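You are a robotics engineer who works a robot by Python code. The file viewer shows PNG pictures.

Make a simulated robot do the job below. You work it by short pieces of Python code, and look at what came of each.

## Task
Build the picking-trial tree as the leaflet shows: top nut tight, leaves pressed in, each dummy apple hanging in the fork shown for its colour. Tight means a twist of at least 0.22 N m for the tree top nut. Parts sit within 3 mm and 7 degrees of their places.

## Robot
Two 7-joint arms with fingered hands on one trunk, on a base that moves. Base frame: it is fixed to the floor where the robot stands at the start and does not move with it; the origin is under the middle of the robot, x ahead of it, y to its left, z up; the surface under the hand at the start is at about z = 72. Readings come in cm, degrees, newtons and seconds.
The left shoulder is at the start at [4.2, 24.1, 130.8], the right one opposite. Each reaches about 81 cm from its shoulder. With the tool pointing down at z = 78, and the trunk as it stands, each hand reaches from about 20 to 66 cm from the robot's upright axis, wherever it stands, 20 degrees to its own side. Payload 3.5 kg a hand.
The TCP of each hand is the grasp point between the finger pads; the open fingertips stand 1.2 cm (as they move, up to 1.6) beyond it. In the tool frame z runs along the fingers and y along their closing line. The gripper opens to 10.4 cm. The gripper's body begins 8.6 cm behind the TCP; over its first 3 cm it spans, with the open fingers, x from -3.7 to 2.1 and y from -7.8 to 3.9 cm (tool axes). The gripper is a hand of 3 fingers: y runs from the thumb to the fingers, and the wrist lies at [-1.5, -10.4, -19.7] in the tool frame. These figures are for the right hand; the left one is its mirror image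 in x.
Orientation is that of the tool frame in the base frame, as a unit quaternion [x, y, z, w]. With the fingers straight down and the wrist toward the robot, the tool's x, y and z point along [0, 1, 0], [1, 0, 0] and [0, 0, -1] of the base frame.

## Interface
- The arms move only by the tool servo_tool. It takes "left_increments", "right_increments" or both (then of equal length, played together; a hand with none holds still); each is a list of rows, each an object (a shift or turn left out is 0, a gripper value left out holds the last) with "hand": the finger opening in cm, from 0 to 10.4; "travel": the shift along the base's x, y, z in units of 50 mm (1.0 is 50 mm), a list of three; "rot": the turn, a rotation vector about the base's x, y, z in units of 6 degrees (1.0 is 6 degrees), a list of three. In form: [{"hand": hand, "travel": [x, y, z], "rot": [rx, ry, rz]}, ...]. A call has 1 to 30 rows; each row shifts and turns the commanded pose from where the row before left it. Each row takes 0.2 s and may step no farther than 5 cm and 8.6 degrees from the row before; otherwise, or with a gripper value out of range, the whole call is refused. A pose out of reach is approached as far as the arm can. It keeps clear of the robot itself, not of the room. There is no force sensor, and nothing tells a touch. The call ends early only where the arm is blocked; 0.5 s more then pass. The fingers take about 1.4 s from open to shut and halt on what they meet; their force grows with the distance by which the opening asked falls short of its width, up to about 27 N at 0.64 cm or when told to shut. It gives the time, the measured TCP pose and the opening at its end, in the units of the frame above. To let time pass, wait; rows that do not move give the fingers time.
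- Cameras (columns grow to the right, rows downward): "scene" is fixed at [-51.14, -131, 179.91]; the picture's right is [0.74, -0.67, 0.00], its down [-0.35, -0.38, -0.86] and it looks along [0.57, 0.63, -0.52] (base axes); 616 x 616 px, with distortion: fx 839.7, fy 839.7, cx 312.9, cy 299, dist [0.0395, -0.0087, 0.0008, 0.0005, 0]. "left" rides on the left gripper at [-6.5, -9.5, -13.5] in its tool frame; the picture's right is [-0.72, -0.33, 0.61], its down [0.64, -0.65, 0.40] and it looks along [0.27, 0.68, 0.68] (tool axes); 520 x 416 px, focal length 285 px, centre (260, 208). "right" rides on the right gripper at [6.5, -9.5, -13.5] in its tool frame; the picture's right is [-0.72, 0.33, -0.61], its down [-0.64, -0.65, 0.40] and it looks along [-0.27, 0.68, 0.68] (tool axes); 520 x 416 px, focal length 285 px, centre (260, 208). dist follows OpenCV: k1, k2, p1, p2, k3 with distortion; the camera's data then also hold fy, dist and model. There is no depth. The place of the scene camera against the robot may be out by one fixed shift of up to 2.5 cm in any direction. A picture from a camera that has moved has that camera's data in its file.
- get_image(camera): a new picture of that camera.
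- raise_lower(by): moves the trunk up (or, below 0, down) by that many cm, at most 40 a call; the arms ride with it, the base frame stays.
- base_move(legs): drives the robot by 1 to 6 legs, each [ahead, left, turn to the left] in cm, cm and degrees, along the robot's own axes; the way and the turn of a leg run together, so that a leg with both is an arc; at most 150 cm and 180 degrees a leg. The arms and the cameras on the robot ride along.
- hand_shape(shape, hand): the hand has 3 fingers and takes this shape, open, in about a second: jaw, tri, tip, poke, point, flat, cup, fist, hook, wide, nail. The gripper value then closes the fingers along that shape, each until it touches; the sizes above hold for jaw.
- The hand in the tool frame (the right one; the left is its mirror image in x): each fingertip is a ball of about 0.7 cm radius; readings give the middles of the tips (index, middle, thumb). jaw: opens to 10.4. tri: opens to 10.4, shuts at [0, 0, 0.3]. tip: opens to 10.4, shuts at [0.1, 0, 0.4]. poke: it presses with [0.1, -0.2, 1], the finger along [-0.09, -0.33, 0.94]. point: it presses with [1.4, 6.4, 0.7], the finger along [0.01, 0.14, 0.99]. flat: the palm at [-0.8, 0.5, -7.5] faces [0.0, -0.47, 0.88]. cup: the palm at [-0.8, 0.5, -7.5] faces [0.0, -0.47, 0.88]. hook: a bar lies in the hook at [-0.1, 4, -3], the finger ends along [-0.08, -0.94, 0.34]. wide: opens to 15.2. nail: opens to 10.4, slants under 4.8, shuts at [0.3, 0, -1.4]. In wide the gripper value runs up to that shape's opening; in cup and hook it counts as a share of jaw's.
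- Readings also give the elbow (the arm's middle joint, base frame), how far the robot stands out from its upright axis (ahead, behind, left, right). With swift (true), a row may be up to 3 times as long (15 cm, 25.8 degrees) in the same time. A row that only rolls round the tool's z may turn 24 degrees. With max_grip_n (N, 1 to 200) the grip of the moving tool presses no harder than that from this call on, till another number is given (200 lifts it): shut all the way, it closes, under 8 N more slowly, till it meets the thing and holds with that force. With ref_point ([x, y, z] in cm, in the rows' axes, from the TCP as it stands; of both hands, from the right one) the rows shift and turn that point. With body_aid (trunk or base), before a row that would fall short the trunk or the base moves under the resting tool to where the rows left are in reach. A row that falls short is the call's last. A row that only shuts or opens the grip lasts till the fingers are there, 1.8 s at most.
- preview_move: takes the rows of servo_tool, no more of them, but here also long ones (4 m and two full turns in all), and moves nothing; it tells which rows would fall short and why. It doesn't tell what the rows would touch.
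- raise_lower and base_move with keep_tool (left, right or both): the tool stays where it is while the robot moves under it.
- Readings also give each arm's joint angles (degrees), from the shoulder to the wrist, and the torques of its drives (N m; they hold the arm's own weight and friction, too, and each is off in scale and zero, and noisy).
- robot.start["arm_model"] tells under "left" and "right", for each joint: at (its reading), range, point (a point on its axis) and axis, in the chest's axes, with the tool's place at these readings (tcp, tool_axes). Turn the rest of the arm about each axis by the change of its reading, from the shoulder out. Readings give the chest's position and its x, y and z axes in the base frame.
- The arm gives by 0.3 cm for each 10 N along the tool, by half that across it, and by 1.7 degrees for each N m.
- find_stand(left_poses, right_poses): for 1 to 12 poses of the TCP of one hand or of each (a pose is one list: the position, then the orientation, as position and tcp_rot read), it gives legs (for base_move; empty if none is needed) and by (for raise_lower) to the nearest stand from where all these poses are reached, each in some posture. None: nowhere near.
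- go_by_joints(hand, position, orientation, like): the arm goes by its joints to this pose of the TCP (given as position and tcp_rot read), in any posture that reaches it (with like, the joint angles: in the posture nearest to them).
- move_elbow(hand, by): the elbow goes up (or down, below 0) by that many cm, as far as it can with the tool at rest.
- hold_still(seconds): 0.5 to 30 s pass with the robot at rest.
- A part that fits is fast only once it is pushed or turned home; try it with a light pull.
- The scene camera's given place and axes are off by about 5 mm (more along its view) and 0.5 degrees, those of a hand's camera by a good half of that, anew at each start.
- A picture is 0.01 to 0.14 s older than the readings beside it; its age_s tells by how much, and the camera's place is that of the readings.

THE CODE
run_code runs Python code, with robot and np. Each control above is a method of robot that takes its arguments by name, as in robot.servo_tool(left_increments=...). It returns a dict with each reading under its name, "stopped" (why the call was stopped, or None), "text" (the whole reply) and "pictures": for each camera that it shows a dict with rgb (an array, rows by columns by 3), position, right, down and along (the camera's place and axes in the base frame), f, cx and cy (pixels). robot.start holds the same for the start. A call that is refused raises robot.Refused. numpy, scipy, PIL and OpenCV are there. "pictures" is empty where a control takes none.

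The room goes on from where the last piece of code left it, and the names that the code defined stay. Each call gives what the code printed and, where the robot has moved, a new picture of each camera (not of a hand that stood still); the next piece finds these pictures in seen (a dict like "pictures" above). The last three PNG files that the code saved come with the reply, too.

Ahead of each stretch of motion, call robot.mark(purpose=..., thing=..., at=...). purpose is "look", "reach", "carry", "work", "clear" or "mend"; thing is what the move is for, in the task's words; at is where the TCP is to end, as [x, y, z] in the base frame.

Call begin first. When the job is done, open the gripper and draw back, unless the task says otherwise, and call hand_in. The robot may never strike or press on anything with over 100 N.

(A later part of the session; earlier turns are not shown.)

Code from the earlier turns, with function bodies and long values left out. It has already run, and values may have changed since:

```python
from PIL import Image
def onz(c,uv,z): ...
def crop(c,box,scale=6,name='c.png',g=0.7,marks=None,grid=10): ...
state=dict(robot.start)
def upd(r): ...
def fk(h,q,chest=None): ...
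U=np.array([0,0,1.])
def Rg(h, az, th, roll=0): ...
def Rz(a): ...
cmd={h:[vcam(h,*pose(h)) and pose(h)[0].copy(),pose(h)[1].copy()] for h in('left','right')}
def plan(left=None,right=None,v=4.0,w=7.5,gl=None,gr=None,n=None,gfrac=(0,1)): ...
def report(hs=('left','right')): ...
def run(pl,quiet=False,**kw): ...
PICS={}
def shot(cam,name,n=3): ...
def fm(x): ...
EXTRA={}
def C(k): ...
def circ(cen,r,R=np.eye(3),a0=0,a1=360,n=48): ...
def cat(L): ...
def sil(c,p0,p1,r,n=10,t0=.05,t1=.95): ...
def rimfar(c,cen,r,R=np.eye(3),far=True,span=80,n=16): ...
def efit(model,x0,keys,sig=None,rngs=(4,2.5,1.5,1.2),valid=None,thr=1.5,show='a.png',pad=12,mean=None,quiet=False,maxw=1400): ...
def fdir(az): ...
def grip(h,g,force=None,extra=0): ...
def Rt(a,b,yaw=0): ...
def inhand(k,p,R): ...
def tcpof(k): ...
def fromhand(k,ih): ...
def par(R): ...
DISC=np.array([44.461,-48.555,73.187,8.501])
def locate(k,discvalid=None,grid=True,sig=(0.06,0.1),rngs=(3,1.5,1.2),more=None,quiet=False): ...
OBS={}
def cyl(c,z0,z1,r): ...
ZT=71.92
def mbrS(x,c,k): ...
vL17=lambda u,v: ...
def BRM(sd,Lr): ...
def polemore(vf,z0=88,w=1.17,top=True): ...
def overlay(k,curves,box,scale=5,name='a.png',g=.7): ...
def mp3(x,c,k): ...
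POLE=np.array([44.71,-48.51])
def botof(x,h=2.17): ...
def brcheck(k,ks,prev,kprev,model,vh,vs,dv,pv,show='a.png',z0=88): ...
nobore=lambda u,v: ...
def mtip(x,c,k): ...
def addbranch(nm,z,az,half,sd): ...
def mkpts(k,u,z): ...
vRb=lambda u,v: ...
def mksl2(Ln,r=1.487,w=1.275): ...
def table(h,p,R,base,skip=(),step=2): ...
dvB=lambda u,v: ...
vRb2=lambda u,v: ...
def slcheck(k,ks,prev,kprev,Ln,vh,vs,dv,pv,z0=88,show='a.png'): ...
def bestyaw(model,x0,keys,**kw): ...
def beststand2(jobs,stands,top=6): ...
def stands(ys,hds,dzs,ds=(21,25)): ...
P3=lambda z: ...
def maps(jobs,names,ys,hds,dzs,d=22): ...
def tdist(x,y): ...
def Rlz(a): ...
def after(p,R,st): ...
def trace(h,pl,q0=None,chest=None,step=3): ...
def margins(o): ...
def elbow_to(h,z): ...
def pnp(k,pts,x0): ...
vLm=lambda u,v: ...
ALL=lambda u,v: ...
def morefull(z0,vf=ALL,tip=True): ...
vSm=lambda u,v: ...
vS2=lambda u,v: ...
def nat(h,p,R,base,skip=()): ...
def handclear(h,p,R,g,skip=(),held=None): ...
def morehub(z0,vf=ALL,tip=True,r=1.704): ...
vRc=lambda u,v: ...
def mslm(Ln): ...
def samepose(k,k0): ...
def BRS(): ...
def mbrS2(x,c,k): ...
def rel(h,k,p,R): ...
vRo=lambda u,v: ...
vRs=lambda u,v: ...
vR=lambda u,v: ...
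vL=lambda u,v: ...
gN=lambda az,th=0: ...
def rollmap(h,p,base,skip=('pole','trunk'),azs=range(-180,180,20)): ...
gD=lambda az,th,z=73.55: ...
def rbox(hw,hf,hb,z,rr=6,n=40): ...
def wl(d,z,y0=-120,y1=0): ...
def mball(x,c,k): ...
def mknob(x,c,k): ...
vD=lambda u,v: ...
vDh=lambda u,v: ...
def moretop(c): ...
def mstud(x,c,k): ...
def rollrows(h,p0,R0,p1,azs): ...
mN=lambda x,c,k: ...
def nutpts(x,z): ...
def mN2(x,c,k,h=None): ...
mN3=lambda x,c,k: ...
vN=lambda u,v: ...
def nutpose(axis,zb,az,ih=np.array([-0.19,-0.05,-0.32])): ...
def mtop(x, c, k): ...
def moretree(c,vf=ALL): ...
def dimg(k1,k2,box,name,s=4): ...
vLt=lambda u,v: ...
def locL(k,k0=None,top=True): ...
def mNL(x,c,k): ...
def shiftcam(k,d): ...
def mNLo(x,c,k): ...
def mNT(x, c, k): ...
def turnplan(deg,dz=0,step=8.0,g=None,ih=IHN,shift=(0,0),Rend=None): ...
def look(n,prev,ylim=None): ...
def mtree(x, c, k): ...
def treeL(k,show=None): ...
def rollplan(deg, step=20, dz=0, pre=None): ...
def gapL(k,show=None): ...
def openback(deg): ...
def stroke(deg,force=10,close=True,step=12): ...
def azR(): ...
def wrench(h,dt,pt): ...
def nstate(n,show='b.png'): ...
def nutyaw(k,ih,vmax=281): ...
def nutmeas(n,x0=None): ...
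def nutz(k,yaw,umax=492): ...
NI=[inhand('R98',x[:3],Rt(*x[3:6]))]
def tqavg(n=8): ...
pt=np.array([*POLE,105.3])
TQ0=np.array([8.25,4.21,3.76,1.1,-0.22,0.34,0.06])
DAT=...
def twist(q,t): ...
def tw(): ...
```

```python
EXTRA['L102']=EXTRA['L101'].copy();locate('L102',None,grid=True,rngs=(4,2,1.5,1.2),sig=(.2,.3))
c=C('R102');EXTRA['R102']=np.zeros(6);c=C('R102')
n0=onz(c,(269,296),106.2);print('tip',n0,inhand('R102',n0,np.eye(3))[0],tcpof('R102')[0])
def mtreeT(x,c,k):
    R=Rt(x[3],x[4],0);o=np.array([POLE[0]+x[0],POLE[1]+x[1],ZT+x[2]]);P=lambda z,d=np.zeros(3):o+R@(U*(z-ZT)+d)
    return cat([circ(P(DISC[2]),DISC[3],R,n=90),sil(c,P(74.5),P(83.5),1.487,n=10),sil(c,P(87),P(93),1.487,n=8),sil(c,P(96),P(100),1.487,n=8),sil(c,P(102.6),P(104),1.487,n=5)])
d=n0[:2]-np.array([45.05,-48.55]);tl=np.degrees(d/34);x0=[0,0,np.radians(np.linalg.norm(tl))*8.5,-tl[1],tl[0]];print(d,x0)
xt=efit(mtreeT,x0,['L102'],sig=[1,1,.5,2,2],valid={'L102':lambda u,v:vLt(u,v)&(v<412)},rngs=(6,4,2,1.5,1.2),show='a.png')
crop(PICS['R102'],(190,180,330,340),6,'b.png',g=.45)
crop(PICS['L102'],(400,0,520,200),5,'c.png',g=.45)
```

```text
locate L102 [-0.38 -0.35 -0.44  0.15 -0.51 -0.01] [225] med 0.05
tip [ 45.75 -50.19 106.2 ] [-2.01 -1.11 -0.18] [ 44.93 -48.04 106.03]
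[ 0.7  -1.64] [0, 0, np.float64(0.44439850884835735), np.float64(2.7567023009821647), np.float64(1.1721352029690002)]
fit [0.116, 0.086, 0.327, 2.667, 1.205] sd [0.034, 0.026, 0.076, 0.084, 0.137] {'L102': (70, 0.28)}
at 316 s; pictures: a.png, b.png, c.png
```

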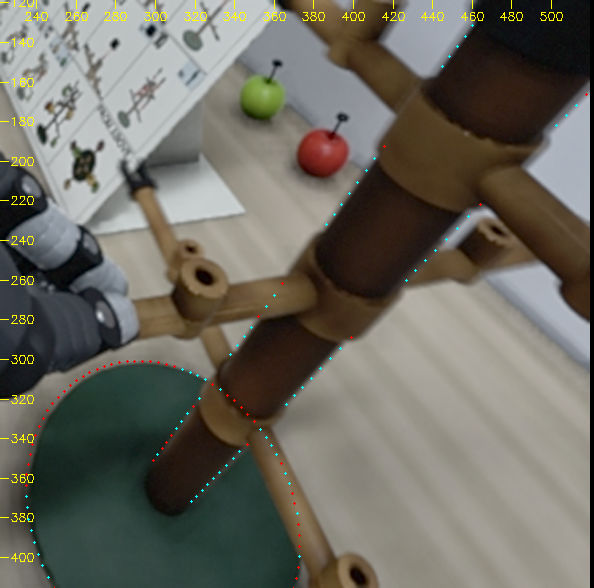

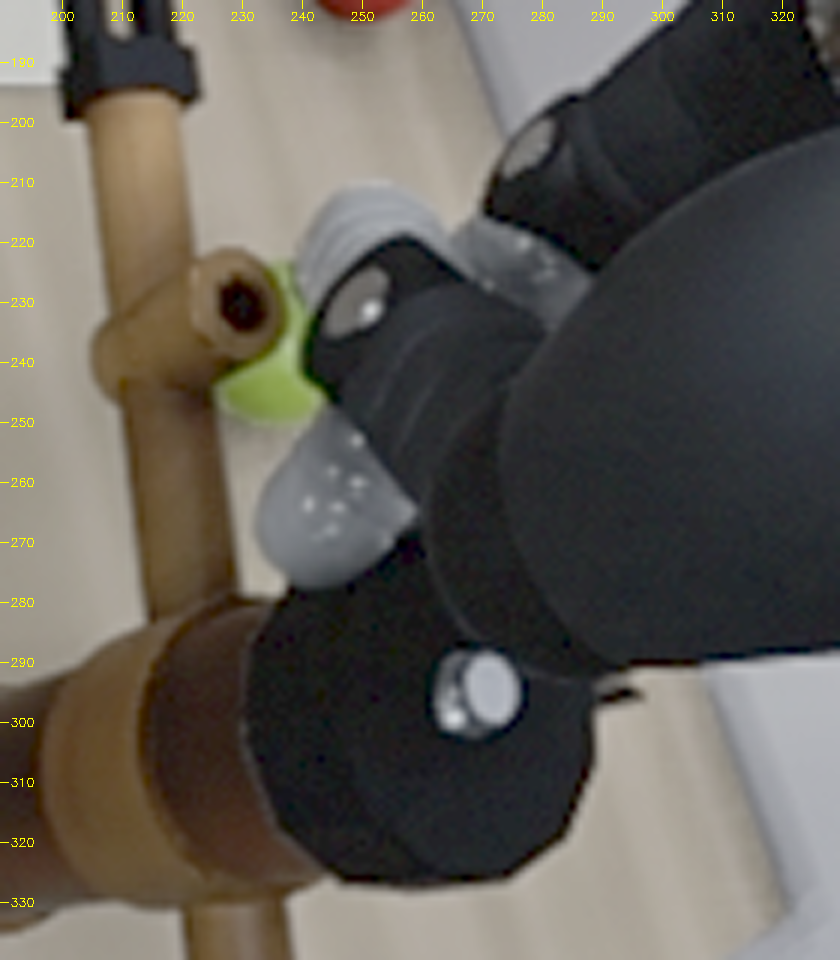

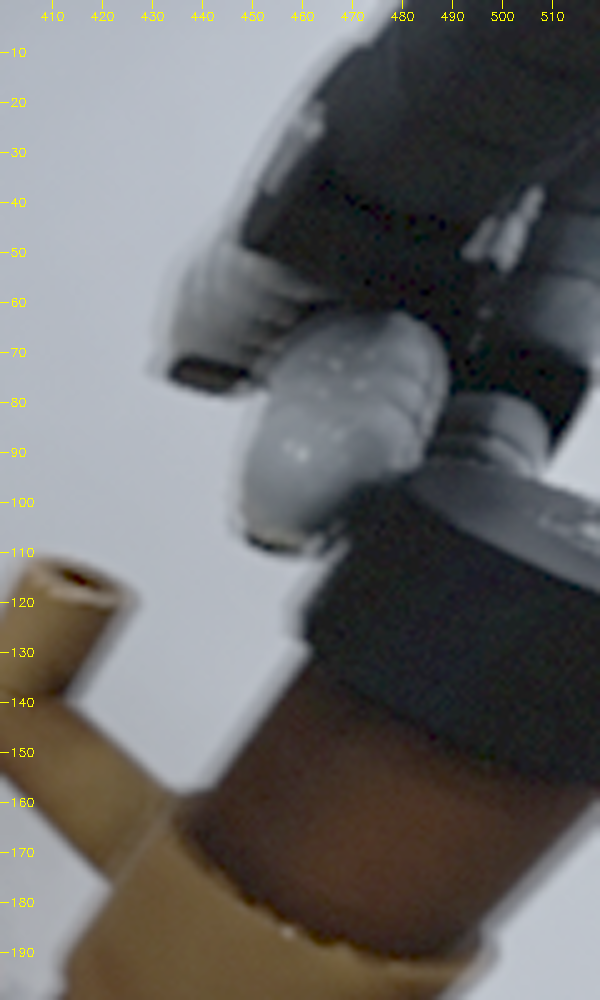

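```python
robot.mark(purpose='mend',thing='tree top nut',at=[43.9,-46.0,108.0])
p,R=cmd['right'];d=np.array([-0.42,0.91,0])
pl=plan(right=[(p+d*1.2+U*0.3,R),(p+d*2.3+U*0.7,R),(p+d*2.7+U*2.6,R)],v=0.4);print(len(pl['right']['rows']))
run(pl)
grip('right',5.4)
report()
shot('left','L103');shot('right','R103');EXTRA['L103']=EXTRA['L101'].copy();locate('L103',None,grid=True,rngs=(5,3,1.5,1.2),sig=(.2,.3))
xt=efit(mtree,[0,0,0,0,0,94.5],['L103'],sig=[1,1,.05,.5,.5,5],valid={'L103':lambda u,v:vLt(u,v)&(v<412)},rngs=(6,4,2,1.5,1.2),show='a.png')
```

```text
13
right read [ 43.71 -46.06 108.12] read-cmd [-0.01 -0.22  0.36] rot err [-0.47  0.05  0.47] gap 0.13 q [49.0, 35.8, -78.4, 110.9, 18.8, -98.4, 103.3] elbow [62.67, -68.44, 130.06]
right gap 5.18 tips [[0.61, 3.39, 0.4], [-1.08, 3.45, 0.43], [-0.03, -3.46, 0.29]] stopped None t 321.0
left read [ 36.36 -49.27  95.59] read-cmd [0.41 0.   0.57] rot err [-0.01 -0.98 -0.12] gap 0.0 q [16.5, 5.7, -67.6, 69.7, -41.3, -26.9, 134.5] elbow [-2.09, -71.59, 118.3]
right read [ 43.72 -46.02 108.15] read-cmd [ 0.   -0.18  0.39] rot err [-0.32  0.12  0.47] gap 5.18 q [49.1, 35.8, -78.4, 110.9, 18.8, -98.3, 103.2] elbow [62.67, -68.44, 130.06]
locate L103 [-0.28 -0.06 -0.03  0.05 -0.07 -0.2 ] [228] med 0.05
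fit [0.029, 0.335, -0.0, 0.154, 1.075, 94.879] sd [0.024, 0.032, 0.035, 0.097, 0.085, 0.159] {'L103': (40, 0.36)}
at 325 s; pictures: scene, right, left, a.png
```

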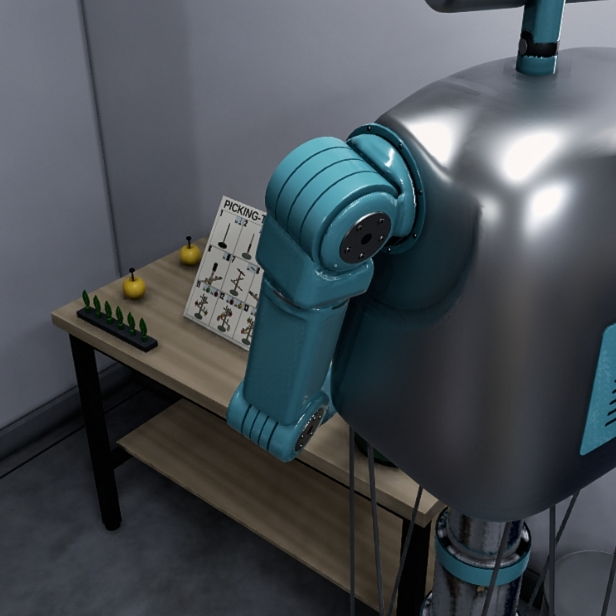

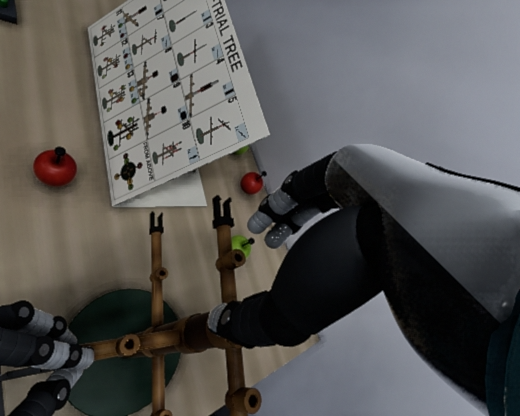

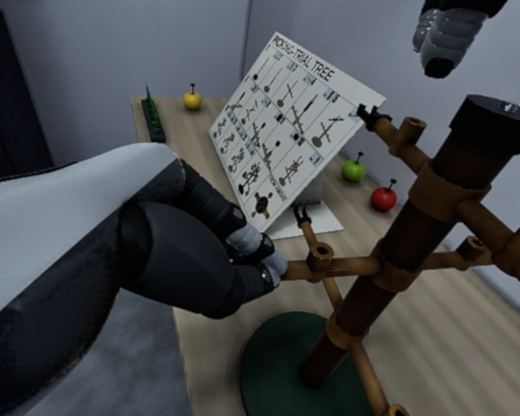

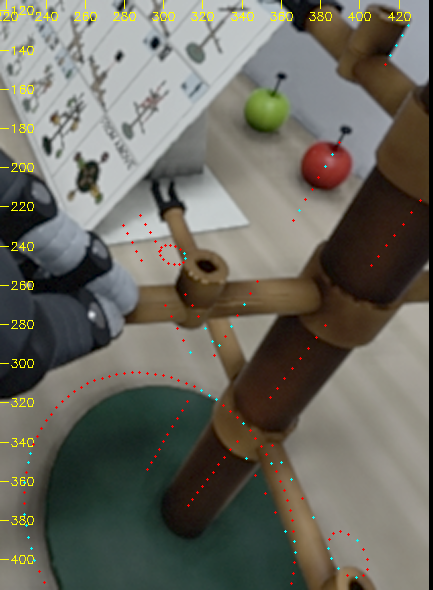

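```python
shot('left','L104');shot('right','R104');EXTRA['L104']=EXTRA['L103'].copy();locate('L104',None,grid=True,rngs=(2,1.5,1.2),sig=(.2,.3))
EXTRA['R104']=np.zeros(6);locate('R104',None,grid=True,rngs=(4,2,1.5,1.2),sig=(.2,.3))
c=C('L104')
print('disc pts',[onz(c,uv,73.24).round(1) for uv in [(240,385),(300,311),(372,400)]],'pole base',onz(c,(314,379),73.24))
best=[]
for x0 in ([0.5,-1,0,0,0],[0.5,-1,0.2,1.3,0.6],[0.1,0,.3,2.6,1.2],[1,-1,0.2,1,1.5],[0.8,-0.8,0,0,0]):
    x=efit(mtreeT,x0,['L104','R104'],sig=[1,1,.5,2,2],valid={'L104':lambda u,v:vLt(u,v)&(v<412),'R104':lambda u,v:(v<412)&(u<205)&~((u<95)&(v>330)&(v<400))},rngs=(8,5,3,2,1.5,1.2),show=None)
    best.append(x)
print(state['left_joint torques'],state['left_fingertips'])
Image.fromarray(np.hstack([crop(PICS['L101'],(200,60,520,416),2,None),crop(PICS['L104'],(200,60,520,416),2,None)])).save('a.png')
```

```text
locate L104 [-0.27 -0.07 -0.03  0.06 -0.05 -0.2 ] [235] med 0.05
locate R104 [-0.15 -0.12  0.05  0.08  0.19 -0.03] [230] med 0.05
disc pts [array([ 37.4, -48.6,  73.2]), array([ 47.7, -41.1,  73.2]), array([ 52.3, -53.2,  73.2])] pole base [ 46.2  -49.72  73.24]
fit [1.161, -0.788, 0.056, -0.106, 0.397] sd [0.014, 0.009, 0.038, 0.042, 0.066] {'L104': (60, 0.3), 'R104': (82, 0.17)}
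fit [1.16, -0.788, 0.058, -0.106, 0.398] sd [0.014, 0.009, 0.038, 0.042, 0.066] {'L104': (60, 0.3), 'R104': (82, 0.17)}
fit [1.157, -0.786, 0.065, -0.103, 0.405] sd [0.014, 0.009, 0.038, 0.042, 0.066] {'L104': (60, 0.29), 'R104': (82, 0.18)}
fit [1.16, -0.788, 0.058, -0.107, 0.399] sd [0.014, 0.009, 0.038, 0.042, 0.066] {'L104': (60, 0.3), 'R104': (82, 0.17)}
fit [1.161, -0.788, 0.056, -0.106, 0.397] sd [0.014, 0.009, 0.038, 0.042, 0.066] {'L104': (60, 0.3), 'R104': (82, 0.17)}
[1.43, 1.29, -0.21, -0.37, 0.16, -0.99, -0.49] [[-0.58, 0.06, 0.31], [1.04, 1.36, 0.67], [0.16, -0.42, 0.13]]
at 332 s; pictures: a.png
```

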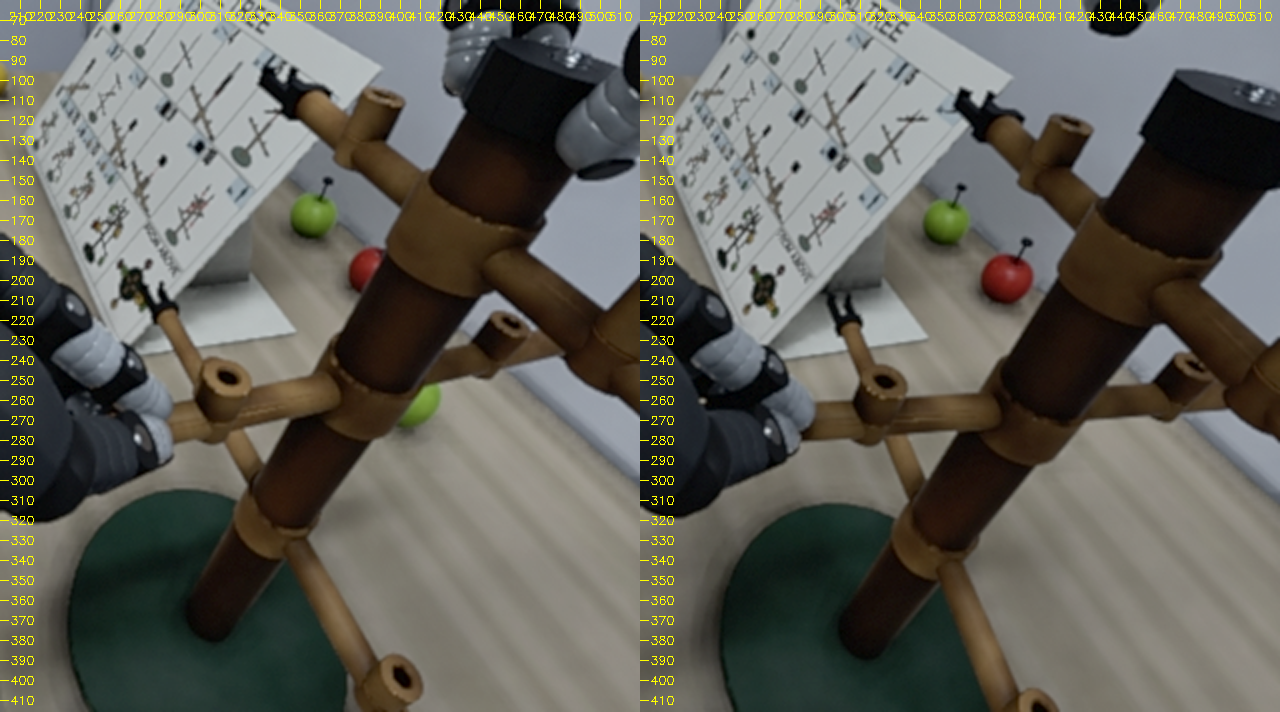

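```python
robot.mark(purpose='mend',thing='middle branch (steady the tree)',at=[36.9,-49.6,95.1])
p,R=cmd['left']
pl=plan(left=[(p+np.array([0.35,0,0.45]),R)],v=0.3,n=3);run(pl)
grip('left',4.0)
shot('left','L105');shot('right','R105');EXTRA['L105']=EXTRA['L104'].copy();locate('L105',None,grid=True,rngs=(5,3,1.5,1.2),sig=(.2,.3))
samepose('R105','R104');locate('R105',None,grid=True,rngs=(2,1.5,1.2),sig=(.2,.3))
vv={'L105':lambda u,v:vLt(u,v)&(v<412),'R105':lambda u,v:(v<412)&(u<205)&~((u<95)&(v>300)&(v<410))}
xt=efit(mtreeT,best[0],['L105','R105'],sig=[1,1,.1,1,1],valid=vv,rngs=(8,5,3,2,1.5,1.2),show='a.png')
report()
```

```text
left read [ 36.62 -49.22  95.8 ] read-cmd [0.32 0.05 0.33] rot err [-0.08 -0.62 -0.01] gap 0.0 q [16.9, 5.6, -68.0, 70.0, -39.9, -27.8, 133.3] elbow [-1.85, -71.54, 118.29]
left gap 3.96 tips [[-0.54, 2.71, 0.33], [1.02, 2.71, 0.45], [0.03, -2.79, 0.27]] stopped None t 334.9
locate L105 [-0.12  0.02 -0.02  0.15 -0.04 -0.11] [225] med 0.04
shift (0.4901213265849833, 0.013845253419020764)
locate R105 [-0.17 -0.14  0.07  0.07  0.18 -0.01] [229] med 0.05
fit [1.138, -0.769, 0.079, -0.079, 0.47] sd [0.019, 0.01, 0.041, 0.043, 0.067] {'L105': (74, 0.32), 'R105': (66, 0.19)}
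left read [ 36.3  -49.23  95.37] read-cmd [ 0.    0.04 -0.1 ] rot err [-0.25 -0.22  0.04] gap 3.96 q [16.7, 5.7, -68.0, 69.8, -40.0, -27.9, 133.3] elbow [-1.79, -71.97, 118.33]
right read [ 43.78 -46.06 108.14] read-cmd [ 0.06 -0.22  0.38] rot err [-0.32  0.12  0.47] gap 5.18 q [49.1, 35.8, -78.4, 110.9, 18.8, -98.3, 103.2] elbow [62.67, -68.44, 130.06]
at 335 s; pictures: scene, left, a.png
```

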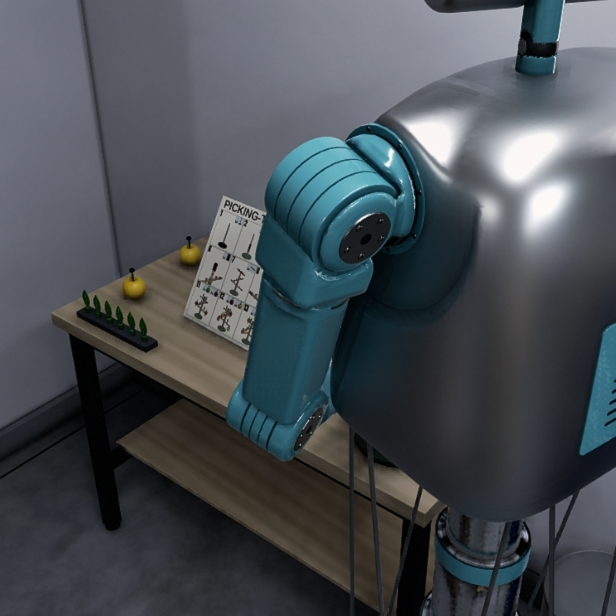

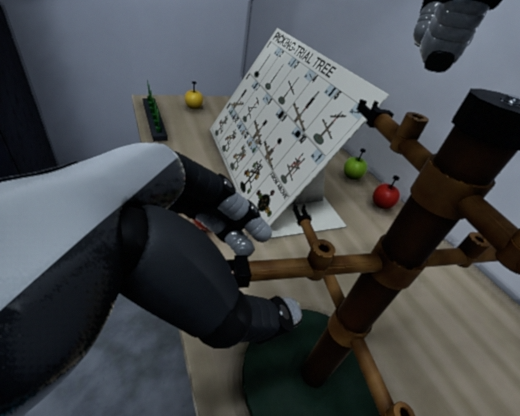

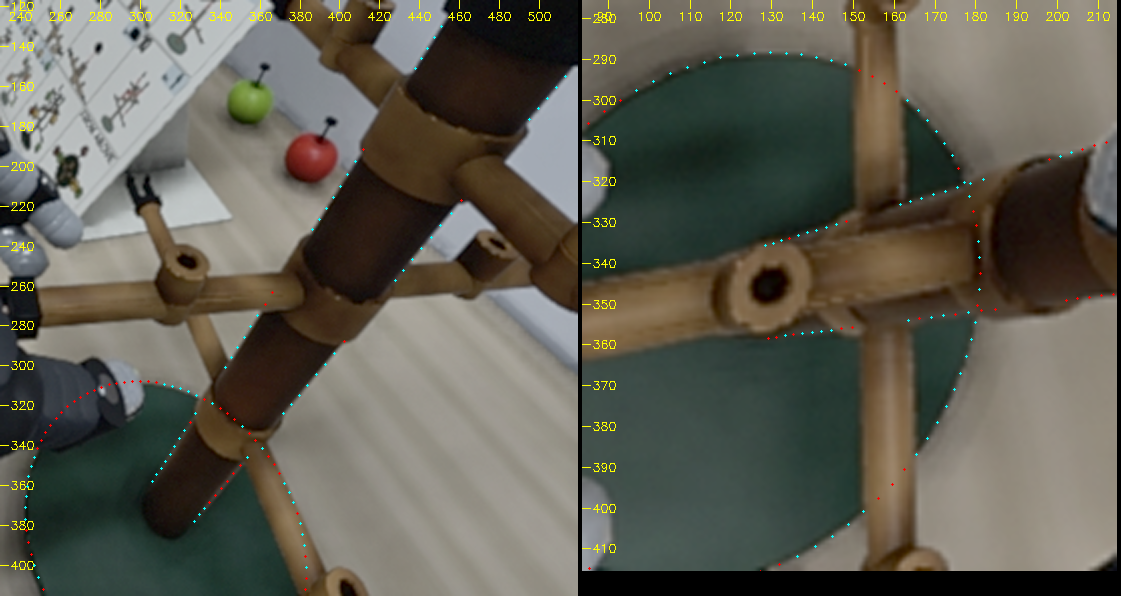

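```python
POLE0=np.array(POLE).copy();DISC0=np.array(DISC).copy()
Pn=POLE0+np.array([1.28,-0.74])
def brm(sd,Lr):
    def m(x,c,k):
        R=Rt(x[3],x[4],x[5]);t=np.array(x[:3]);z=R[:,2];L=[rimfar(c,t,1.704,R,far=False,span=35,n=8)]
        for s in(1,-1):
            L.append(circ(t+R[:,0]*s*sd+z*.8,.736,R,n=14));a=t-z*1.085
            L.append(sil(c,a+R[:,0]*s*2.8,a+R[:,0]*s*(sd-1.4),.64,n=5,t0=0,t1=1));L.append(sil(c,a+R[:,0]*s*(sd+1.4),a+R[:,0]*s*Lr,.64,n=6,t0=0,t1=1))
        return cat(L)
    return m
B1,B2,B3=brm(7.5,12.3),brm(6.25,9.9),brm(5.0,7.6)
vv={'L105':lambda u,v:(u<516)&(v<412)&(u>272),'R105':lambda u,v:(v<412)&~((u>205)&(v>290)&(v<350))}
T1=efit(B1,[*Pn,86.45,0,0,90],['L105','R105'],sig=[.15,.15,.1,1,1,8],valid=vv,rngs=(8,5,3,2,1.5),show='a.png')
T2=efit(B2,[*Pn,95.68,0,0,-1],['L105','R105'],sig=[.15,.15,.1,1,1,8],valid=vv,rngs=(8,5,3,2,1.5),show='b.png')
T3=efit(B3,[*Pn,102.45,0,0,90],['L105','R105'],sig=[.15,.15,.1,1,1,8],valid=vv,rngs=(8,5,3,2,1.5),show='c.png')
PO=POLE;POLE=Pn
for y in (0,10,20): efit(mNT,[*Pn,106.08,0,0,y],['L105'],sig=[.2,.2,.3,.5,.5,8],valid={'L105':lambda u,v:(u<517)},rngs=(5,3,2,1.5,1.2),show=None)
POLE=PO
EXTRA['R102']=np.zeros(6)
for y in (0,10,20): efit(mN3,[45.75,-50.19,106.05,2.7,1.2,y],['R102'],sig=[.3,.3,.3,.5,.5,8],valid={'R102':lambda u,v:(v>294)},rngs=(5,3,2,1.5,1.2),show=None)
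```

```text
fit [46.002, -49.28, 86.333, 0.574, 0.232, 87.162] sd [0.018, 0.011, 0.032, 0.244, 0.365, 0.129] {'L105': (42, 0.19), 'R105': (51, 0.22)}
fit [46.014, -49.302, 95.613, 0.076, -0.02, -2.534] sd [0.01, 0.007, 0.01, 0.257, 0.078, 0.056] {'L105': (65, 0.25), 'R105': (43, 0.37)}
fit [46.06, -49.287, 102.332, 0.098, 0.545, 84.511] sd [0.01, 0.009, 0.008, 0.096, 0.247, 0.112] {'L105': (51, 0.29), 'R105': (57, 0.18)}
fit [45.857, -49.386, 106.095, -0.106, 0.242, -6.977] sd [0.074, 0.061, 0.017, 0.193, 0.177, 0.89] {'L105': (47, 0.08)}
fit [45.857, -49.386, 106.095, -0.111, 0.238, -6.834] sd [0.074, 0.061, 0.017, 0.193, 0.177, 0.898] {'L105': (47, 0.08)}
fit [45.856, -49.385, 106.095, -0.095, 0.25, 22.896] sd [0.074, 0.061, 0.017, 0.193, 0.176, 0.887] {'L105': (47, 0.08)}
fit [45.514, -50.148, 106.438, 2.536, 1.187, -0.839] sd [0.048, 0.009, 0.06, 0.432, 0.4, 1.414] {'R102': (34, 0.08)}
fit [45.506, -50.155, 106.445, 2.897, 1.174, 1.638] sd [0.048, 0.011, 0.06, 0.479, 0.407, 1.707] {'R102': (29, 0.16)}
fit [45.516, -50.148, 106.436, 2.53, 1.216, 28.801] sd [0.053, 0.01, 0.067, 0.433, 0.404, 1.456] {'R102': (33, 0.1)}
at 335 s; pictures: a.png, b.png, c.png
```

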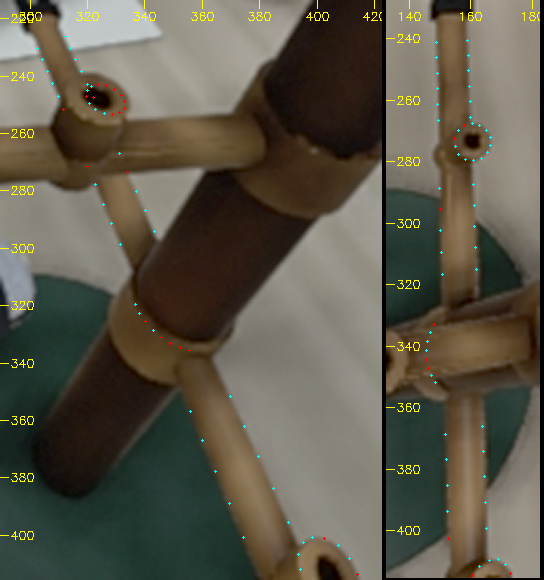

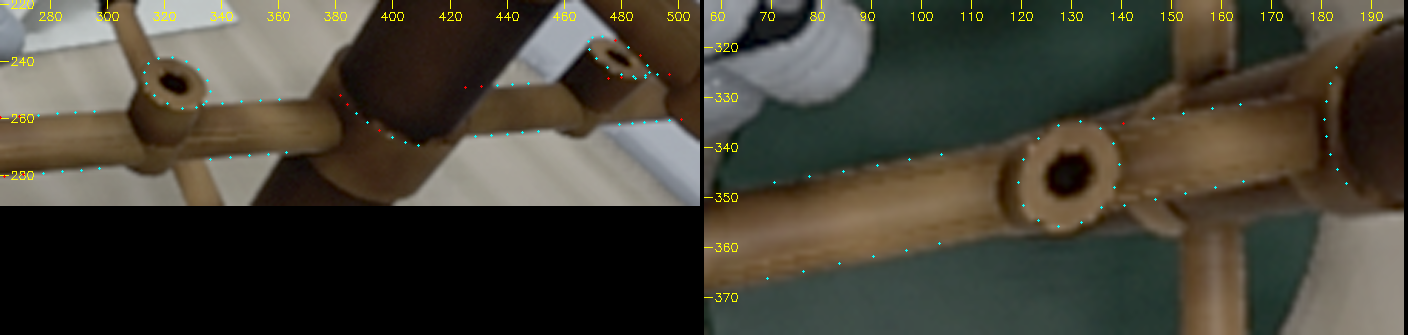

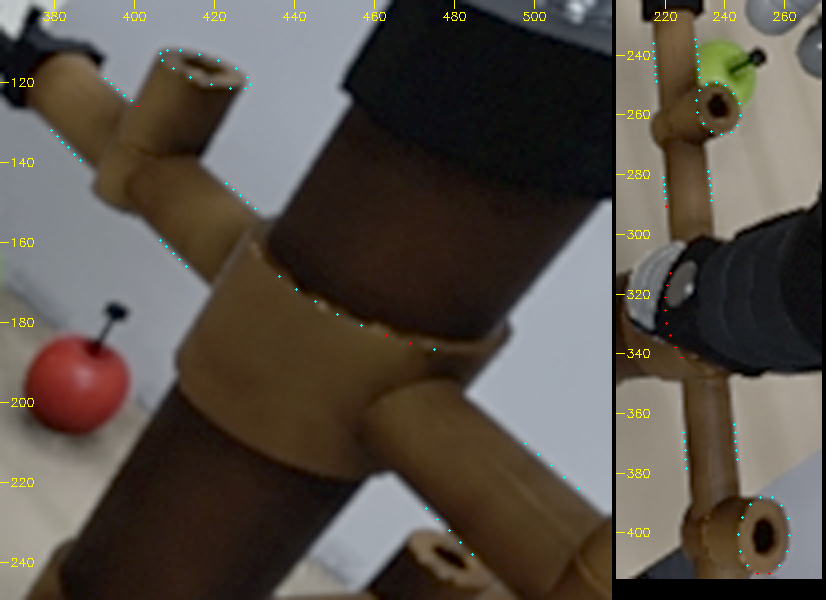

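```python
for n_ in (87,88,89,90,92,93,94,95,96,97,99,100,101):
    k='R%d'%n_;EXTRA[k]=np.zeros(6);vf={k:lambda u,v:(v<412)&(u>3)&((u<212)|(v>335)|(v<225))}
    a=efit(B1,[44.95,-48.45,86.45,0,0,95],[k],sig=[.4,.4,.2,.5,.5,3],valid=vf,rngs=(4,2,1.5),show=None,quiet=True)
    b=efit(B3,[44.95,-48.45,102.45,0,0,94.5],[k],sig=[.4,.4,.2,.5,.5,3],valid=vf,rngs=(5,3,2,1.5),show=None,quiet=True)
    print(k,a[5].round(1),b[5].round(1),(b[5]-a[5]).round(1),(b[2]-a[2]).round(2))
```

```text
R87 95.2 95.3 0.1 16.18
R88 94.0 92.6 -1.4 15.77
R89 95.6 93.1 -2.4 15.23
R90 95.1 93.0 -2.1 15.82
R92 95.4 93.8 -1.5 15.61
R93 95.3 93.1 -2.2 15.96
R94 95.8 93.3 -2.5 16.82
R95 95.3 93.2 -2.0 16.49
R96 95.0 92.7 -2.2 15.77
R97 95.4 93.1 -2.3 16.11
R99 95.2 92.7 -2.4 15.78
R100 95.1 93.2 -1.9 15.52
R101 94.9 92.7 -2.2 15.73
at 335 s; pictures: none, as the robot has not moved
```

```python
POLE=np.array([46.02,-49.29]);DISC=np.r_[DISC0[:2]+(POLE-POLE0),DISC0[2:]];PY=-2.7
OBS['pole']=cyl(POLE,72,106.4,0.8);OBS['disc']=cyl(POLE,72,73.3,8.5);OBS['trunk']=cyl(POLE,72,106.1,1.75)
addbranch('t1',85.36,87.2,15.3,7.5);addbranch('t2',94.6,-2.5,12.9,6.25);addbranch('t3',101.3,84.5,10.6,5)
for k in ('slD','nut'): OBS.pop(k,None)
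rod=np.array([*POLE,94.55])-fdir(-2.5)*9.0
RL=Rg('left',-2.5,50);gl=rel('left','L105',rod+U*.1,None)[0]+RL[:,1]*0.1+RL[:,2]*0.1
nc=rel('right','R105',np.array([*POLE,106.03]),None)[0];print(gl,cmd['left'][0],nc,cmd['right'][0])
RN=Rg('right',189,0);gp=nc-RN@np.array([-0.18,-0.15,-0.58])
robot.mark(purpose='mend',thing='tree top nut',at=[float(v) for v in gp])
pl=plan(left=[(gl,RL)],right=[(gp+U*2.4,Rg('right',180,0)),(gp,RN)],v=1.2,w=7);run(pl)
shot('left','L106');shot('right','R106');EXTRA['L106']=np.zeros(6);locate('L106',None,grid=True,rngs=(5,3,1.5,1.2),sig=(.2,.3))
print('rod in left',inhand('L106',rod,np.eye(3))[0])
EXTRA['R106']=np.zeros(6);p,R=fromhand('R106',(np.array([-0.18,-.15,-.58]),np.eye(3)))
x=efit(mN3,np.r_[p,0,0,24],['R106'],sig=[.4,.4,.3,1,1,8],valid={'R106':lambda u,v:~((abs(u-256)<10)&(abs(v-265)<11))},rngs=(6,4,2,1.5,1.2),show='b.png')
NI=[inhand('R106',x[:3],Rt(*x[3:6]))];print(azR(),(x[5]-azR())%30,NI[0][0]);tw()
```

```text
[ 37.44 -48.84  94.67] [ 36.3  -49.27  95.47] [ 46.09 -49.22 105.68] [ 43.72 -45.84 107.76]
left read [ 37.53 -48.89  94.62] read-cmd [ 0.09 -0.05 -0.05] rot err [-0.08 -0.31 -0.06] gap 3.96 q [21.7, 5.1, -71.0, 63.4, -35.8, -18.7, 131.2] elbow [-1.49, -69.47, 118.9]
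right read [ 46.1  -49.27 105.39] read-cmd [ 0.21 -0.17  0.29] rot err [ 0.03 -0.34  0.18] gap 5.18 q [50.3, 56.8, -87.9, 117.1, 19.6, -52.8, 66.2] elbow [70.08, -74.74, 135.19]
locate L106 [-0.18  0.02 -0.04  0.04 -0.06 -0.16] [221] med 0.04
rod in left [ 0.12 -0.03  0.01]
fit [46.281, -49.318, 106.046, 0.137, 0.44, 27.175] sd [0.013, 0.026, 0.036, 0.334, 0.451, 1.275] {'R106': (50, 0.2)}
189.17533349546727 17.99950129069751 [-0.27 -0.18 -0.76]
twist 0.01 [-0.55  0.07  0.01]
at 337 s; pictures: scene, right, left, b.png
```

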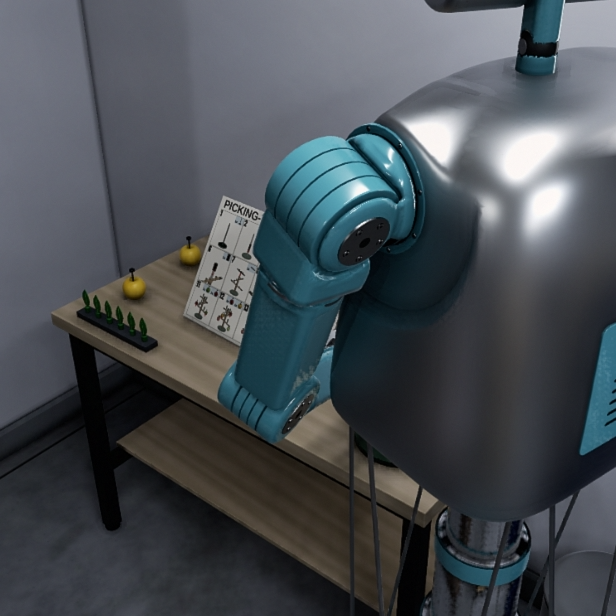

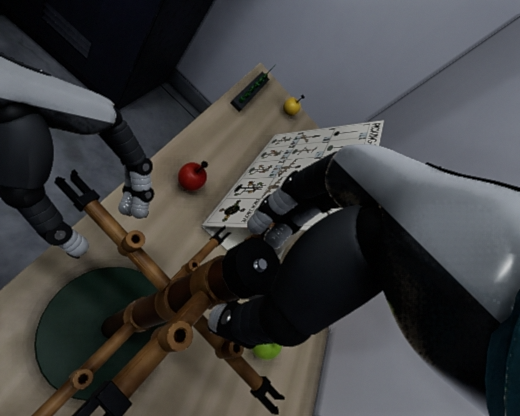

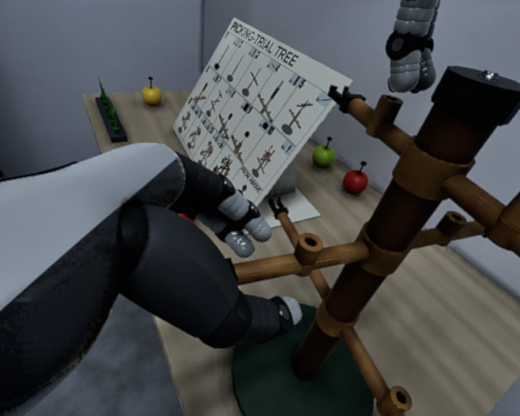

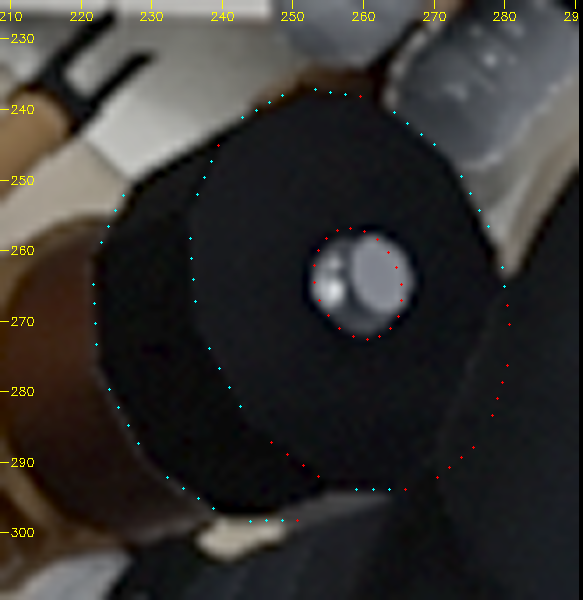

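```python
robot.mark(purpose='work',thing='tree top nut',at=[46.1,-49.2,105.5])
def twavg(n=2):
    T=[tw()]
    for i in range(n): upd(robot.hold_still(seconds=0.5));T.append(tw())
    print('mean twist',round(np.mean(T),3));return np.mean(T)
p,R=cmd['right']
run(plan(right=[(p+np.array([0.17,0.02,0.12]),R)],v=.5))
grip('left',0,force=10);tw()
grip('right',0,force=22);tw()
def nst(n):
    k='R%d'%n;shot('right',k);shot('left','L%d'%n);EXTRA[k]=np.zeros(6);p,R=fromhand(k,NI[0])
    x=efit(mN3,np.r_[p,par(R)],[k],sig=[.15,.15,.1,1,1,10],valid={k:lambda u,v:(v<281)&~((abs(u-257)<10)&(abs(v-265)<11))},rngs=(4,3,2,1.5,1.2),show='b.png',quiet=True)
    NI[0]=inhand(k,x[:3],Rt(*x[3:6]))
    a=efit(B1,[x[0],x[1],86.45,0,0,87.3],[k],sig=[.2,.2,.2,.5,.5,3],valid={k:lambda u,v:(v<412)&(u>3)&((u<212)|(v>335)|(v<225))},rngs=(5,3,2,1.5),show=None,quiet=True)
    print('az',azR().round(1),'nut yaw',x[5].round(1),'rel',((x[5]-azR())%30).round(1),'ih',NI[0][0],'tree yaw',a[5].round(1),'tips',state['right_fingertips'])
nst(107)
run(plan(right=[(cmd['right'][0],Rz(-8)@cmd['right'][1])],w=3));twavg(1);nst(108)
```

```text
right read [ 46.12 -49.14 105.56] read-cmd [ 0.06 -0.06  0.34] rot err [ 0.04 -0.46  0.06] gap 5.18 q [50.4, 57.0, -87.8, 117.1, 20.0, -52.7, 66.0] elbow [70.33, -74.75, 135.01]
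left gap 0.81 tips [[-0.57, 1.17, 0.38], [1.07, 0.65, 0.45], [-0.02, -1.09, 0.21]] stopped None t 339.8
twist 0.03 [-0.47  0.01  0.05]
right gap 2.58 tips [[0.61, 1.53, 0.34], [-1.13, 1.79, 0.4], [0.17, -1.92, 0.28]] stopped None t 341.3
twist 0.01 [-0.15 -0.26  0.16]
az 188.9 nut yaw 29.1 rel 20.1 ih [-0.28 -0.33 -0.67] tree yaw 86.5 tips [[0.61, 1.53, 0.34], [-1.13, 1.79, 0.4], [0.17, -1.92, 0.28]]
right read [ 46.02 -49.26 105.51] read-cmd [-0.04 -0.18  0.29] rot err [-0.23 -0.35  0.15] gap 0.01 q [49.5, 55.2, -87.4, 118.0, 17.0, -59.7, 74.6] elbow [69.66, -74.3, 134.35]
twist 0.04 [-0.47  0.06  0.05]
twist 0.03 [-0.46  0.04  0.04]
mean twist 0.039
az 181.1 nut yaw 37.8 rel 6.7 ih [-0.22 -0.51 -0.7 ] tree yaw 88.5 tips [[0.37, -0.82, -0.19], [-1.12, -0.39, -0.22], [-0.43, 2.1, -0.96]]
at 354 s; pictures: scene, right, left, b.png
```

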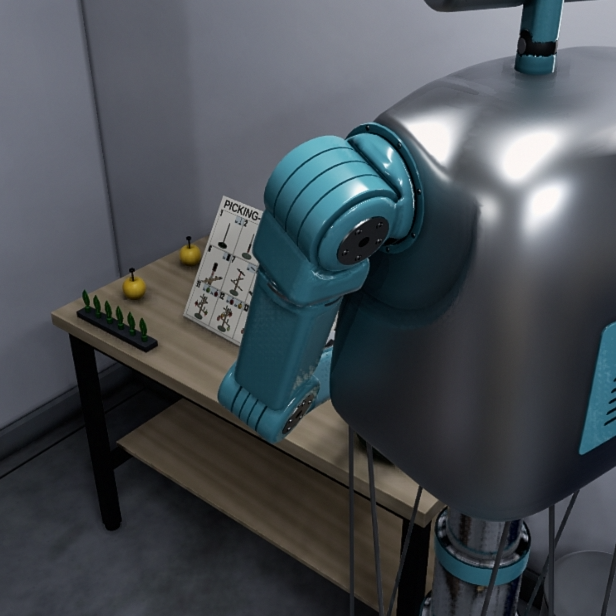

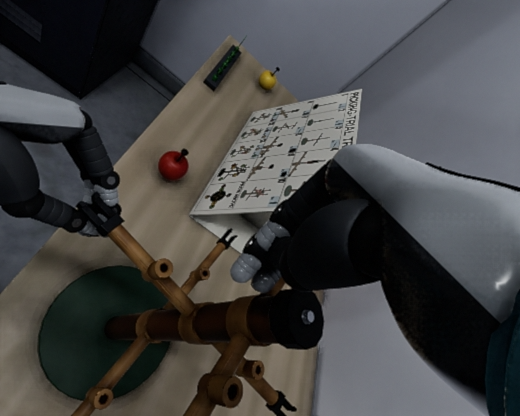

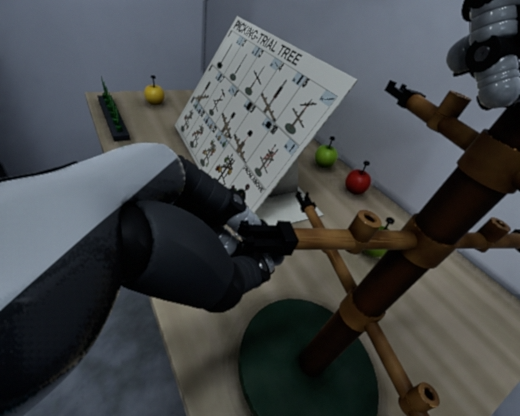

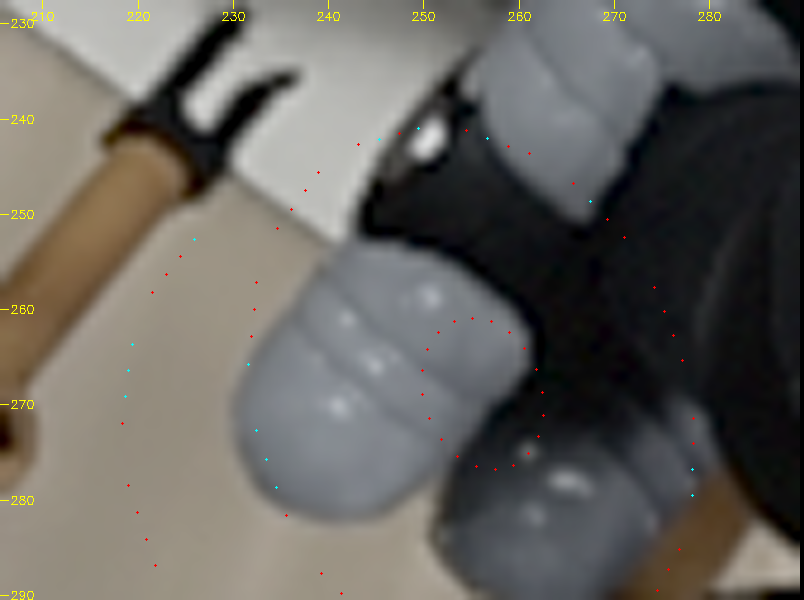

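```python
shot('left','L109');shot('right','R109');EXTRA['L109']=EXTRA['L106'].copy();locate('L109',None,grid=True,rngs=(5,3,1.5,1.2),sig=(.2,.3))
EXTRA['R109']=np.zeros(6);locate('R109',None,grid=True,rngs=(4,2,1.5,1.2),sig=(.2,.3))
c=C('R109');n0=onz(c,(308,317),106.8);d=n0[:2]-POLE;tl=np.degrees(d/34);x0=[0,0,np.radians(np.linalg.norm(tl))*8.5,-tl[1],tl[0]];print(n0,x0)
vv={'L109':lambda u,v:vLt(u,v)&(v<412),'R109':lambda u,v:(v<412)}
xt=efit(mtreeT,x0,['L109','R109'],sig=[1,1,1,3,3],valid=vv,rngs=(10,6,4,2,1.5,1.2),show='a.png')
crop(PICS['L109'],(190,160,340,320),6,'b.png',g=.45)
crop(PICS['R109'],(40,140,180,290),6,'c.png',g=.45)
upd(robot.hold_still(seconds=0.5));report();print(state['left_fingertips'],state['right_fingertips'],state['left_joint torques'],state['right_joint torques'])
```

```text
locate L109 [-0.21  0.01 -0.13 -0.04 -0.06 -0.16] [219] med 0.04
locate R109 [-0.2  -0.16 -0.02  0.04  0.08 -0.13] [179] med 0.11
[ 50.22 -50.28 106.8 ] [0, 0, np.float64(1.0794967198532717), np.float64(1.6751369541823067), np.float64(7.081100057815844)]
fit [0.017, -0.037, 0.866, 1.456, 7.259] sd [0.01, 0.008, 0.025, 0.036, 0.072] {'L109': (83, 0.21), 'R109': (105, 0.29)}
left read [ 37.06 -48.76  94.53] read-cmd [-0.38  0.08 -0.14] rot err [-0.37 -0.3   0.31] gap 0.14 q [21.4, 5.0, -70.5, 62.9, -36.3, -18.3, 131.6] elbow [-1.55, -69.24, 119.0]
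right read [ 46.05 -49.25 105.52] read-cmd [-0.01 -0.17  0.3 ] rot err [-0.23 -0.35  0.15] gap 0.01 q [49.5, 55.2, -87.4, 118.0, 16.9, -59.7, 74.5] elbow [69.66, -74.3, 134.35]
[[-0.76, 0.55, 0.34], [1.16, 0.17, 0.21], [-0.04, 0.36, -0.18]] [[0.37, -0.82, -0.19], [-1.12, -0.39, -0.22], [-0.43, 2.1, -0.96]] [9.5, -8.88, 1.75, 8.0, -0.4, 1.5, 0.16] [7.68, 4.1, 3.83, 1.64, -0.35, 0.13, 0.06]
at 366 s; pictures: scene, a.png, b.png, c.png
```

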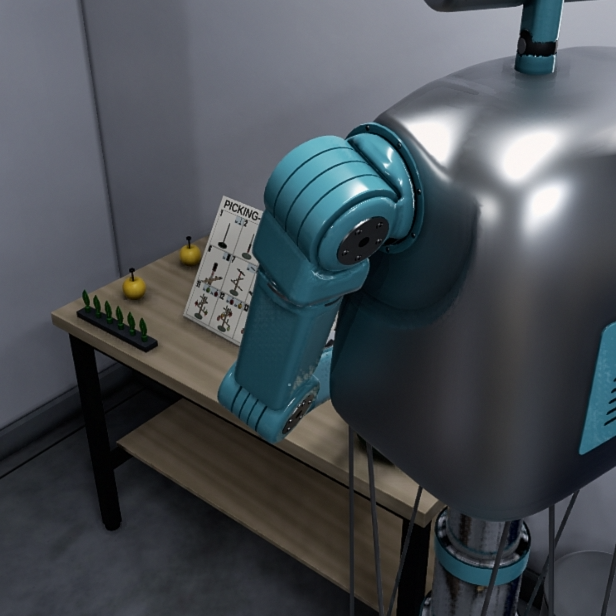

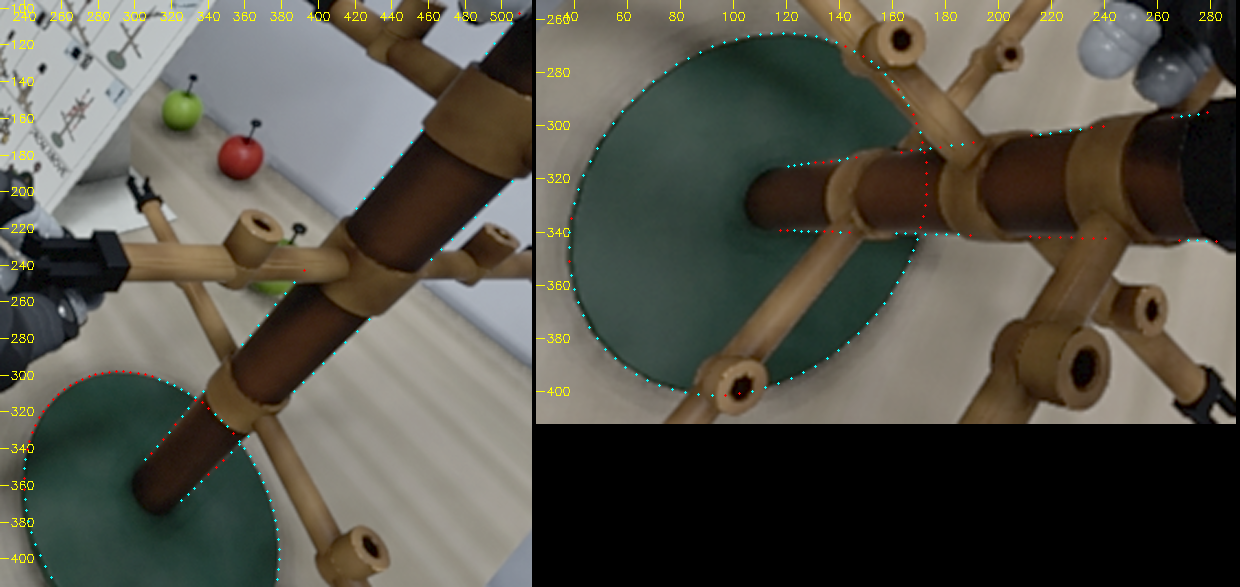

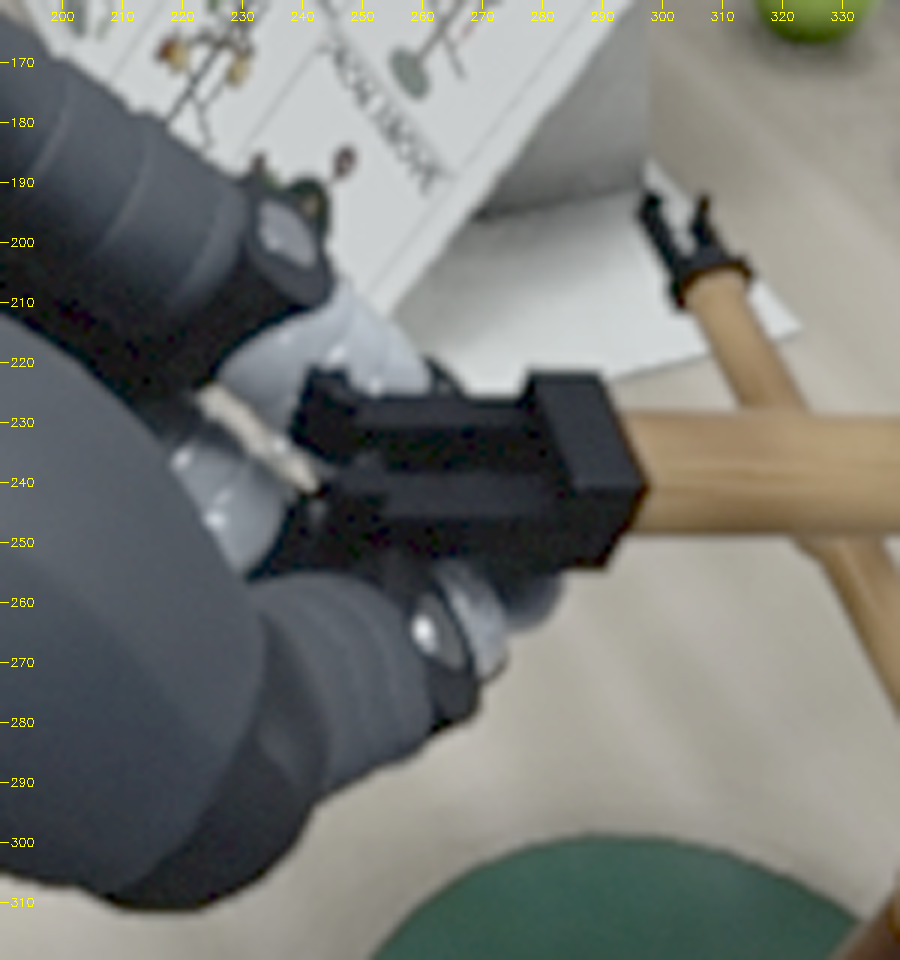

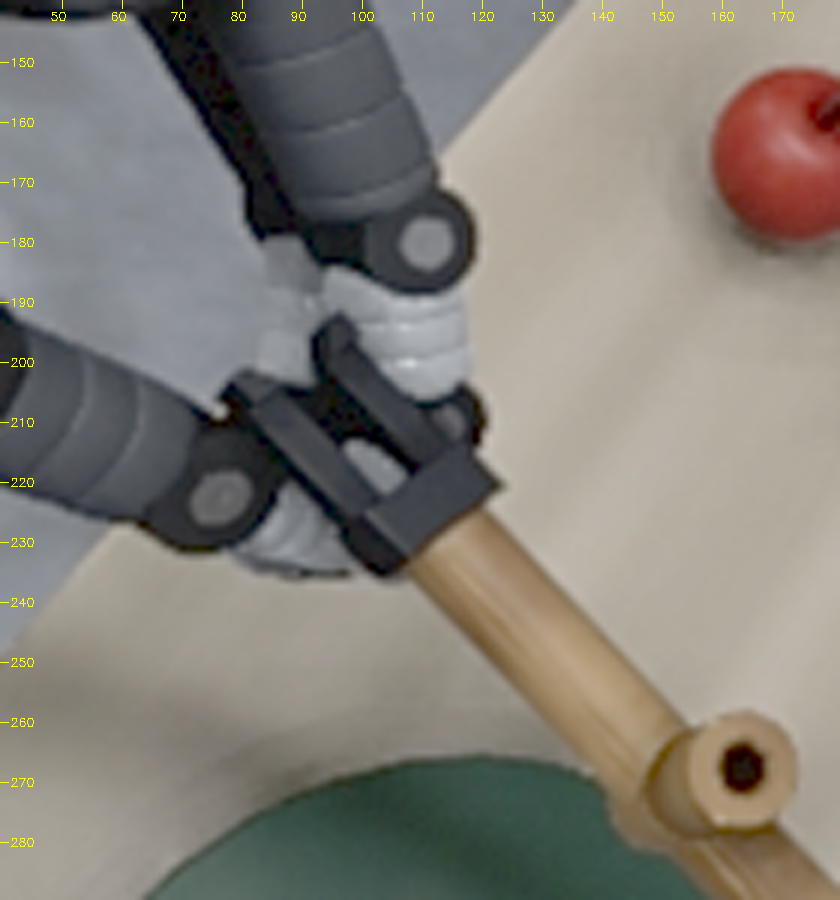

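```python
T=[crop(PICS[k],(205,215,300,310),6,None,g=.45) for k in ('R106','R107')];Image.fromarray(np.hstack(T)).save('a.png')
T=[crop(PICS[k],(380,20,520,160),4.5,None,g=.45) for k in ('L106','L107')];Image.fromarray(np.hstack(T)).save('b.png')
T=[crop(PICS[k],(380,20,520,160),3.3,None,g=.45) for k in ('L99','L100','L101')];Image.fromarray(np.hstack(T)).save('c.png')
```

```text
at 366 s; pictures: a.png, b.png, c.png
```

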